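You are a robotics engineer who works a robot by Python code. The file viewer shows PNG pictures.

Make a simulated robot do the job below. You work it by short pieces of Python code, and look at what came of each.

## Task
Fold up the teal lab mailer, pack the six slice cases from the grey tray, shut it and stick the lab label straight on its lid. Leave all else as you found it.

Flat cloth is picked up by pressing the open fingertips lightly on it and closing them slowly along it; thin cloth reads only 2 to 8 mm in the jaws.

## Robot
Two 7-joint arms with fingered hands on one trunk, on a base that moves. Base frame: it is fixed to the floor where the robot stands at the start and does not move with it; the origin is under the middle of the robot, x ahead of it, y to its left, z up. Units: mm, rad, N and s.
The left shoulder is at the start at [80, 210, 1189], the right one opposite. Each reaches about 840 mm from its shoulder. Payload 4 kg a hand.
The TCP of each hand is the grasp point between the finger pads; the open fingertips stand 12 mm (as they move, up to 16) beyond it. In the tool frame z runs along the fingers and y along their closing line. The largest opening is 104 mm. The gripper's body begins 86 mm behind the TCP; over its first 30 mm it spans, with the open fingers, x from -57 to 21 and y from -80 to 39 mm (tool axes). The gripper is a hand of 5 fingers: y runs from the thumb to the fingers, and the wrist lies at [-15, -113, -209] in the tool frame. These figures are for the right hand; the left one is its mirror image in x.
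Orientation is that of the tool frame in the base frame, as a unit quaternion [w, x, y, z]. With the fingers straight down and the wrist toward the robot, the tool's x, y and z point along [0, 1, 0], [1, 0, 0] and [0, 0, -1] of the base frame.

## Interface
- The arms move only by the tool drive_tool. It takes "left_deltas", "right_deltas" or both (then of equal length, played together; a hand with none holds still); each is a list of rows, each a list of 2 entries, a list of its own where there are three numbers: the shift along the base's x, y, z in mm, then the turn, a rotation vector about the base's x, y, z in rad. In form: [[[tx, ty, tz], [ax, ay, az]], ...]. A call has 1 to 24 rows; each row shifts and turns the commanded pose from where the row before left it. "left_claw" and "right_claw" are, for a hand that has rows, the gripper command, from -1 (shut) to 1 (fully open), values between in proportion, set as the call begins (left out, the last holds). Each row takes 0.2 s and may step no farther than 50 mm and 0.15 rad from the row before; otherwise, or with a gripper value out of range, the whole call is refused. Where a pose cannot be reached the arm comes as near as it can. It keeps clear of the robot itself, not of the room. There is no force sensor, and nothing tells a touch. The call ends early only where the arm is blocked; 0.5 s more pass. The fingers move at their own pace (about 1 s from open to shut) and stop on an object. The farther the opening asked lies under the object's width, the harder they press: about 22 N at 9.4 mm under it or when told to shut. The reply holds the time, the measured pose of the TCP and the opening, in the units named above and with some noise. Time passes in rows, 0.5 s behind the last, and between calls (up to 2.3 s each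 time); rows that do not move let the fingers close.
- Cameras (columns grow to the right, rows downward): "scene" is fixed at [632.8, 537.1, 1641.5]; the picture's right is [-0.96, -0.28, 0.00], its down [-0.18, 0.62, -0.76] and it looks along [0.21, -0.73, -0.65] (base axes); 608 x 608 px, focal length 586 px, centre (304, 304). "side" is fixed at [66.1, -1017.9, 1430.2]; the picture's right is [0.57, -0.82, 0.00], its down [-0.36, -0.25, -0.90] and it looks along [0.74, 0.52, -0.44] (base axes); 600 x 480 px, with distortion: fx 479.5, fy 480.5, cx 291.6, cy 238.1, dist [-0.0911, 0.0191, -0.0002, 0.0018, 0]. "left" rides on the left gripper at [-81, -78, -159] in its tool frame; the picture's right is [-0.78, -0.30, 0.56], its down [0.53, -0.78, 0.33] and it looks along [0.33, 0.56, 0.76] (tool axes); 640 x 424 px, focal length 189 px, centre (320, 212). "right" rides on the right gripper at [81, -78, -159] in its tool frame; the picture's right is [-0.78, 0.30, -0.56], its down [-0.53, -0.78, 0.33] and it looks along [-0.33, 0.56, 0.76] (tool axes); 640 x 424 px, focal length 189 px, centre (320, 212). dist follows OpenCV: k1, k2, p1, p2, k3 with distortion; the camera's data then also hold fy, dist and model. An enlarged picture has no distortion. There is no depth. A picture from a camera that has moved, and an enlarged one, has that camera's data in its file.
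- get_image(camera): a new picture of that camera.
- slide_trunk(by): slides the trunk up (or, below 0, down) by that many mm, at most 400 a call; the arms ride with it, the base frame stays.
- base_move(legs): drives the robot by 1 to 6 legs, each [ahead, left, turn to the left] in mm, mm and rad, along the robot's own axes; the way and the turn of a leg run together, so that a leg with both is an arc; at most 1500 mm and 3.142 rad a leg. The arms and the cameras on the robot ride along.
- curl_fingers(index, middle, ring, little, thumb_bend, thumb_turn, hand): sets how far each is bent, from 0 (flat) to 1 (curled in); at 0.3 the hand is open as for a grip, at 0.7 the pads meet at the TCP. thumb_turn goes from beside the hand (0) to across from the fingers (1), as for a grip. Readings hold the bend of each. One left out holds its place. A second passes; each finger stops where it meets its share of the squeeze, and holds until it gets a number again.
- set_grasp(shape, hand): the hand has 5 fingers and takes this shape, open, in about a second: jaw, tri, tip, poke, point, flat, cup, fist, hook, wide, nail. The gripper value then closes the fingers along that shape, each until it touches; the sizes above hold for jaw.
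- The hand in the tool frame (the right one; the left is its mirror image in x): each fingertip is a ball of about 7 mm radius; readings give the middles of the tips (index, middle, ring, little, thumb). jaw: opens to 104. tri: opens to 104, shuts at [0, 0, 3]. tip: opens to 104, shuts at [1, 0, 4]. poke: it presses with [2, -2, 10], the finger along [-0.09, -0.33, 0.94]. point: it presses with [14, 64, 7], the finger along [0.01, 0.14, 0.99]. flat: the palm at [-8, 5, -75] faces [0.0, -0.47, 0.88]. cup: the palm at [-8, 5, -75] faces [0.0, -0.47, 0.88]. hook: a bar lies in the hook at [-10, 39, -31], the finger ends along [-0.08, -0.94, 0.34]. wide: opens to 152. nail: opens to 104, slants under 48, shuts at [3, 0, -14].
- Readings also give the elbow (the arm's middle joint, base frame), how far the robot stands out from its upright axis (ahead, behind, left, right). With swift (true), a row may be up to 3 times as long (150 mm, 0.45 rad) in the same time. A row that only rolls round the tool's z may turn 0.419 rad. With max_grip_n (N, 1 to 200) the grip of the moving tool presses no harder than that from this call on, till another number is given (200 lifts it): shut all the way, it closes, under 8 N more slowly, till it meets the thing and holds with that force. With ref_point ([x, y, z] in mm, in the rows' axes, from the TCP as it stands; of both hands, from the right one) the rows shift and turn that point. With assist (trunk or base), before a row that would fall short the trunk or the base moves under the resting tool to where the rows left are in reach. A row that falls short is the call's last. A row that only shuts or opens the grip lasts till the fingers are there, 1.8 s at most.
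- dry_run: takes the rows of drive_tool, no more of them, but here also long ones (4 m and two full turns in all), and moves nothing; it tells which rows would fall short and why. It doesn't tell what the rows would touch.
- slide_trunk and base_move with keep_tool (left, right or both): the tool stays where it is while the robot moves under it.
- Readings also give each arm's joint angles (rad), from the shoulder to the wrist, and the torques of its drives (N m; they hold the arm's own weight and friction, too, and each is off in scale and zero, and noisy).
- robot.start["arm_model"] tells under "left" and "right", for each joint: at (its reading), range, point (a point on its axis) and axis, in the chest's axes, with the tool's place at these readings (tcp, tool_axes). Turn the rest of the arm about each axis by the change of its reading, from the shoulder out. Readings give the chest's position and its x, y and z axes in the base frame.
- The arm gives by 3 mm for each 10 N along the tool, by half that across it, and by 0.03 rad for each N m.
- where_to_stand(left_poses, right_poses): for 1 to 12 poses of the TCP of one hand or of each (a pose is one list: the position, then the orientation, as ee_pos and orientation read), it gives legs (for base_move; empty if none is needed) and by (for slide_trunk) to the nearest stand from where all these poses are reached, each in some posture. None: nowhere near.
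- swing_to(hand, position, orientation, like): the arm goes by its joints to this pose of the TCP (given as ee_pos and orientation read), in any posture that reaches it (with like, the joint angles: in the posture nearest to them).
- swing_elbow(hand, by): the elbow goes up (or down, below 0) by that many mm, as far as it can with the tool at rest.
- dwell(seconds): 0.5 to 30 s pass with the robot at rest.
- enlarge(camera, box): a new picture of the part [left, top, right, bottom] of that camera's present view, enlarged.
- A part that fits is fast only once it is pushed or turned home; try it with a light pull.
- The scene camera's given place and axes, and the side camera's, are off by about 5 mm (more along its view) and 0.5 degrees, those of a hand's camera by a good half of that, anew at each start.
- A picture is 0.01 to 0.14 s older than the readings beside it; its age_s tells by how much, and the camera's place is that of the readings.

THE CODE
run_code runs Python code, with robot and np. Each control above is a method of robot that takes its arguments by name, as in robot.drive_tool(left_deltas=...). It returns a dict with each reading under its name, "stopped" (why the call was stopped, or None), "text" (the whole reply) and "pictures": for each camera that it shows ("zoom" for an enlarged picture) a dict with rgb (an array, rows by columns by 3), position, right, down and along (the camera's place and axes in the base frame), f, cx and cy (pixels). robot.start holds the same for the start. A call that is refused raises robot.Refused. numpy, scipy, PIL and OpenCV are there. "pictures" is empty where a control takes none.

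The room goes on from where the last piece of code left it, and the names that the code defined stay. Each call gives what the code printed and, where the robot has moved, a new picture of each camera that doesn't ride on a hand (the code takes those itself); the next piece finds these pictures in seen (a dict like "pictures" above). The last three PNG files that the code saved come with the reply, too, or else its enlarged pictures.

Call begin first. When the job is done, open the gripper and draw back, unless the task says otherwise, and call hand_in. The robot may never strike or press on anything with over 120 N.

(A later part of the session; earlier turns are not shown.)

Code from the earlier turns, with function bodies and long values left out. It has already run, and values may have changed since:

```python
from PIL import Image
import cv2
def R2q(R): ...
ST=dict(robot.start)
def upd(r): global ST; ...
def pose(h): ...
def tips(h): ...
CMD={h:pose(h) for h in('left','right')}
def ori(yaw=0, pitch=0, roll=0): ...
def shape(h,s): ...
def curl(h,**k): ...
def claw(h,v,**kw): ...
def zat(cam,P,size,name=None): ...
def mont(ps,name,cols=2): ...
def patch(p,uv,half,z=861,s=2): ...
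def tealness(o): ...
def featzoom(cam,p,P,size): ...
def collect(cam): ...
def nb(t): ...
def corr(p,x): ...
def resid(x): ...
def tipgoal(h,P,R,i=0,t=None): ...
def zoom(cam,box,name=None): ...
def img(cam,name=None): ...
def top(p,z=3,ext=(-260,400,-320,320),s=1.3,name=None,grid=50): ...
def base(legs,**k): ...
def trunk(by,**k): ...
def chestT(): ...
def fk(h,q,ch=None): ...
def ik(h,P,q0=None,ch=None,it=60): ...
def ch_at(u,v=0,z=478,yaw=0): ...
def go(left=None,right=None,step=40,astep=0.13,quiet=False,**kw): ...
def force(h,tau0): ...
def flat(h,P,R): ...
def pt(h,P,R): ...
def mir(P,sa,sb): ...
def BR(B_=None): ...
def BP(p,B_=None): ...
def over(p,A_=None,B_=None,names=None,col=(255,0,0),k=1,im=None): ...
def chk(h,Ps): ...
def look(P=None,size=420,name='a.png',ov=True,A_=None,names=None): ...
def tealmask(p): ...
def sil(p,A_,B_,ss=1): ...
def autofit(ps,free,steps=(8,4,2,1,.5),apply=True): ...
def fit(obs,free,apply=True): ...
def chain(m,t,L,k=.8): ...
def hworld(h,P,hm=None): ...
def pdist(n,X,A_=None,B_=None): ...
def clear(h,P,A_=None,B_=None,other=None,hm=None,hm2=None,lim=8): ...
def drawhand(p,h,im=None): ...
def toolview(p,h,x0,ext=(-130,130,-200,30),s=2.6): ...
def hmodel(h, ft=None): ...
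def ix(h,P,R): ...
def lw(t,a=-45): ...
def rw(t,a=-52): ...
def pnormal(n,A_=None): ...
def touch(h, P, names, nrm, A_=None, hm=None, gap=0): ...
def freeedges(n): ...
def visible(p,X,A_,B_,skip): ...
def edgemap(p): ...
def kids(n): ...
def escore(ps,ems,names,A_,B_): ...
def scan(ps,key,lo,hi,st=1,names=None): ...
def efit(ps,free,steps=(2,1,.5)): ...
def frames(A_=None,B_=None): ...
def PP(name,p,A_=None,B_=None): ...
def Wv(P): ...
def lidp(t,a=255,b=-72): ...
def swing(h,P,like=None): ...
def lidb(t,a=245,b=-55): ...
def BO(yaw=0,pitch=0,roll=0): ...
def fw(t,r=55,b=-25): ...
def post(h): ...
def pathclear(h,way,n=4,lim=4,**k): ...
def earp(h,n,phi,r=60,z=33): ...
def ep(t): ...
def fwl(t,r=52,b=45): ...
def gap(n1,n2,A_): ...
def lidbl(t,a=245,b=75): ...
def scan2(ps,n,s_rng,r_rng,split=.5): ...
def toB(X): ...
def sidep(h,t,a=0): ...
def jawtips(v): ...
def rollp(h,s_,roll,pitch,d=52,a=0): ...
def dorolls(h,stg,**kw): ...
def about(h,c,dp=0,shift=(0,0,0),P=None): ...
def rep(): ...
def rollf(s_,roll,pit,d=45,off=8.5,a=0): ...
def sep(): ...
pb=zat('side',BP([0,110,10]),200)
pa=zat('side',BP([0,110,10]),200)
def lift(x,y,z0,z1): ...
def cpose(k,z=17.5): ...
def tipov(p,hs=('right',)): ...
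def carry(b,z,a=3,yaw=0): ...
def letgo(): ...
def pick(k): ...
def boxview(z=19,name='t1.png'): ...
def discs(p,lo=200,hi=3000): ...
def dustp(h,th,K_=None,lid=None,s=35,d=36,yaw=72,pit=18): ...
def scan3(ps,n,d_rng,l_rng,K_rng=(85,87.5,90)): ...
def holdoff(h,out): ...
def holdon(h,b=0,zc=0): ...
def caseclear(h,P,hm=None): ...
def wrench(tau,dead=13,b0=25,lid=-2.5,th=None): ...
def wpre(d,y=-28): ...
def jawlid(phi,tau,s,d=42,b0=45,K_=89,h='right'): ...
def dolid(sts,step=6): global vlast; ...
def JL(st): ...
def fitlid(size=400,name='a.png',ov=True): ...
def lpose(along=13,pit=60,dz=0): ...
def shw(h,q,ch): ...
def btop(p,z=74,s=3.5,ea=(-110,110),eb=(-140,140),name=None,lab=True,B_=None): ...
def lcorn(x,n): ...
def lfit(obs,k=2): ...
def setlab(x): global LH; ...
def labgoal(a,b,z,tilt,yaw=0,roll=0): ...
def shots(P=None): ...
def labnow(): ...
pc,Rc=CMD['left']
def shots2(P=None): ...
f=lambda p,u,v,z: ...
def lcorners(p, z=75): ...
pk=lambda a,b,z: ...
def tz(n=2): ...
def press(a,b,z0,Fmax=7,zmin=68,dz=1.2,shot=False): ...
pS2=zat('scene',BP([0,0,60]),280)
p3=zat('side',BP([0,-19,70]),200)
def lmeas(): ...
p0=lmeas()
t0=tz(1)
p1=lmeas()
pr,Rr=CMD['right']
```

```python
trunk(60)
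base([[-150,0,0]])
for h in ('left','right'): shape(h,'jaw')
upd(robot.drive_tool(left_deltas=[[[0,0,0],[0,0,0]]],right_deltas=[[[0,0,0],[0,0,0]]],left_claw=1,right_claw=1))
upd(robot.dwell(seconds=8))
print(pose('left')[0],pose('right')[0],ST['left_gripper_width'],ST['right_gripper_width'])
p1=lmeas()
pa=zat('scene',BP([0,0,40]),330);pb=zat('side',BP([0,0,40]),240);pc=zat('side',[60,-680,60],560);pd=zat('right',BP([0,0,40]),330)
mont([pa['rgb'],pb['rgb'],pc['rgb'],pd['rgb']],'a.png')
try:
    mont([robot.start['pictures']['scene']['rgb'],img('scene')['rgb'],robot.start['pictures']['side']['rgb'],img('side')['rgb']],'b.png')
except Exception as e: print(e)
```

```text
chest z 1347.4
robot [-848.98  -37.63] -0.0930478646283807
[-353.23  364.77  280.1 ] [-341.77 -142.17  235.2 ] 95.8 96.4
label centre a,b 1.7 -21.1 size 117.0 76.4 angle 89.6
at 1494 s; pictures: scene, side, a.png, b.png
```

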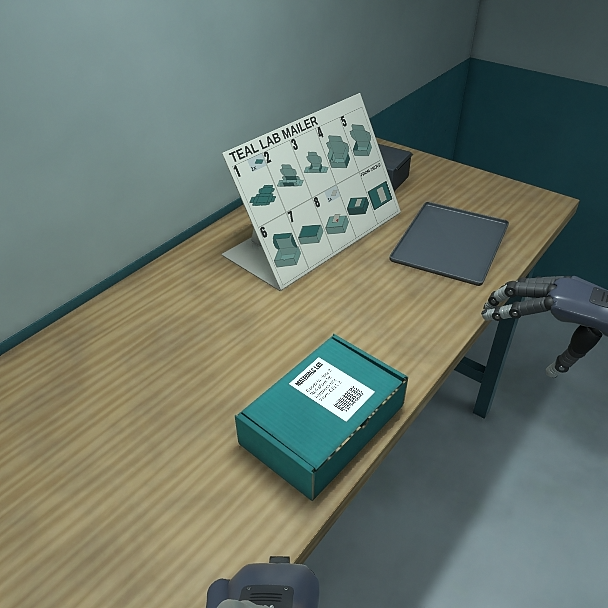

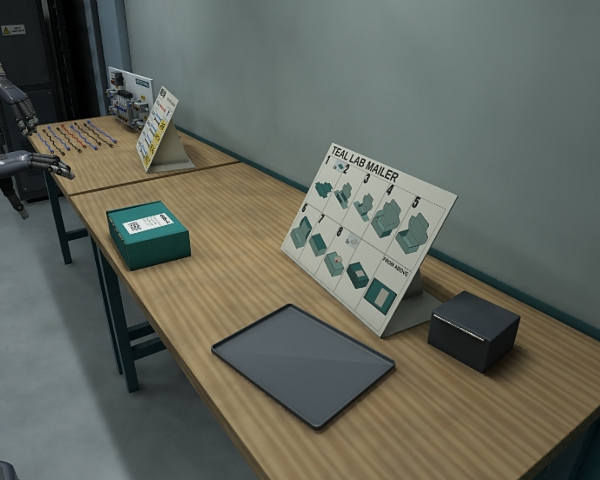

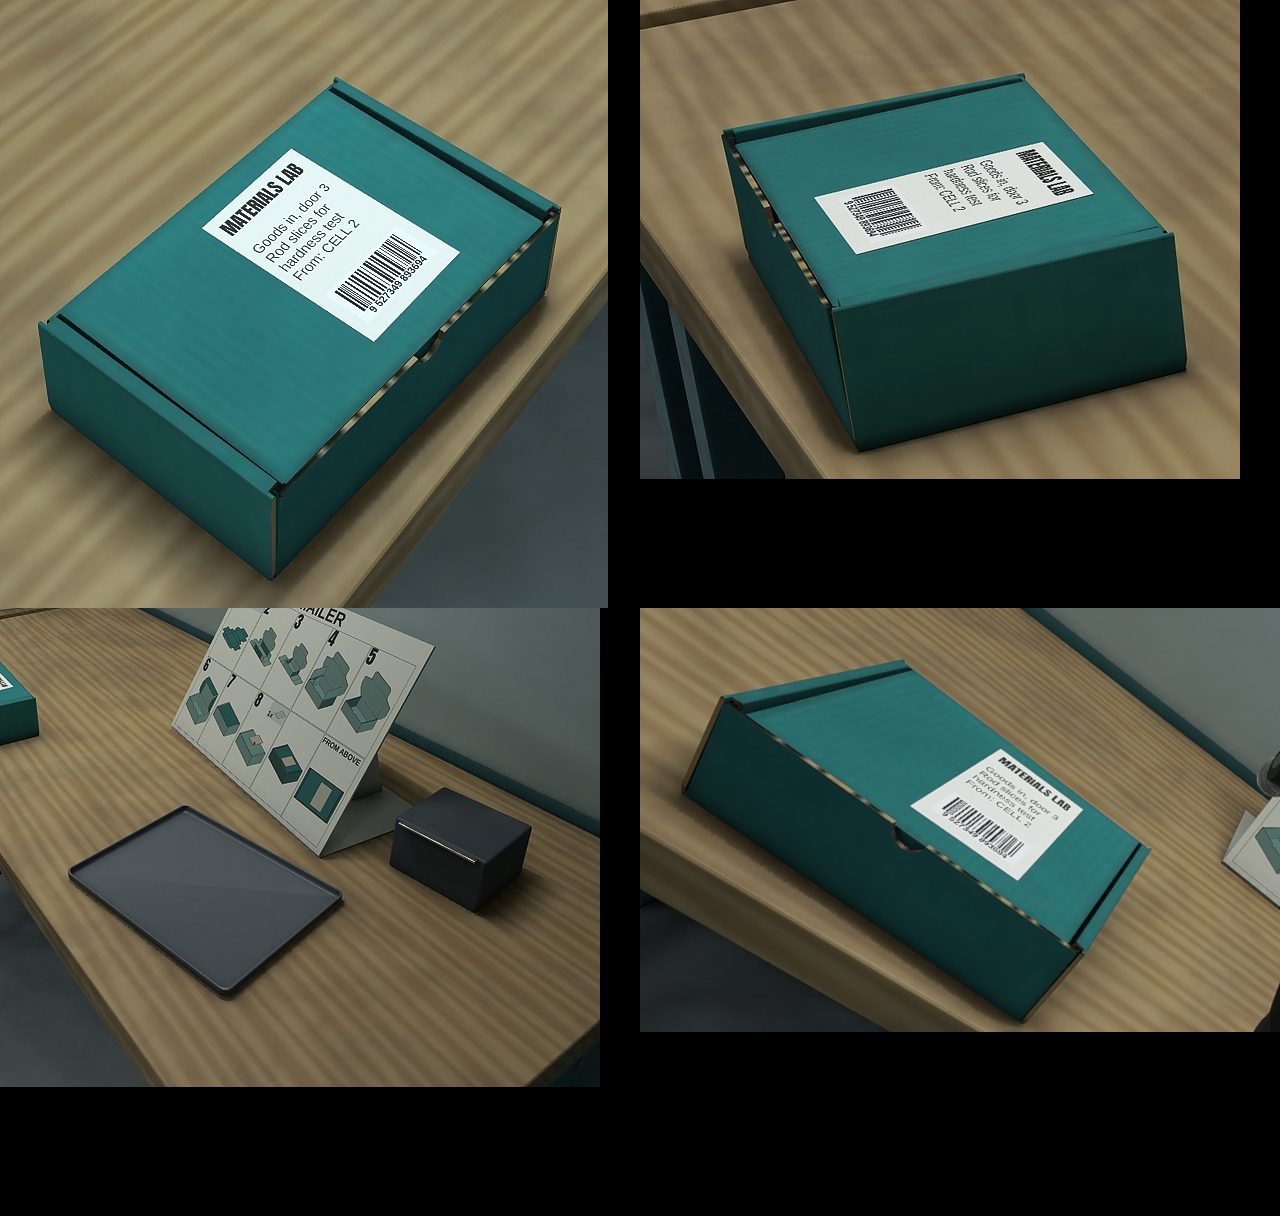

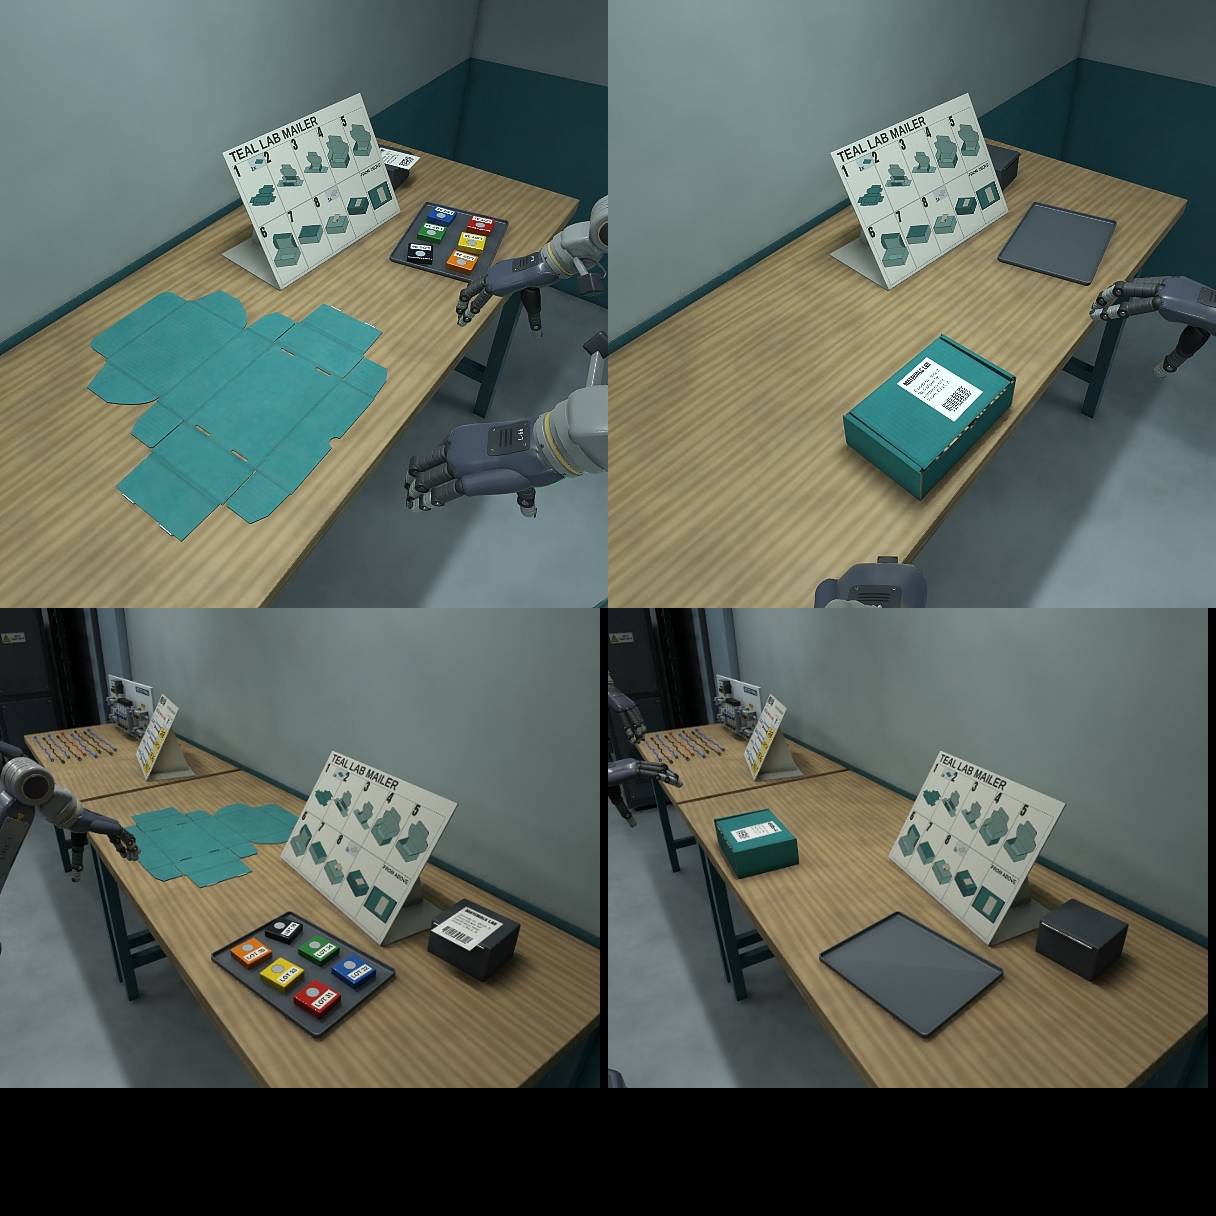

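Request:
hand_in()

```text
Handed in.
```

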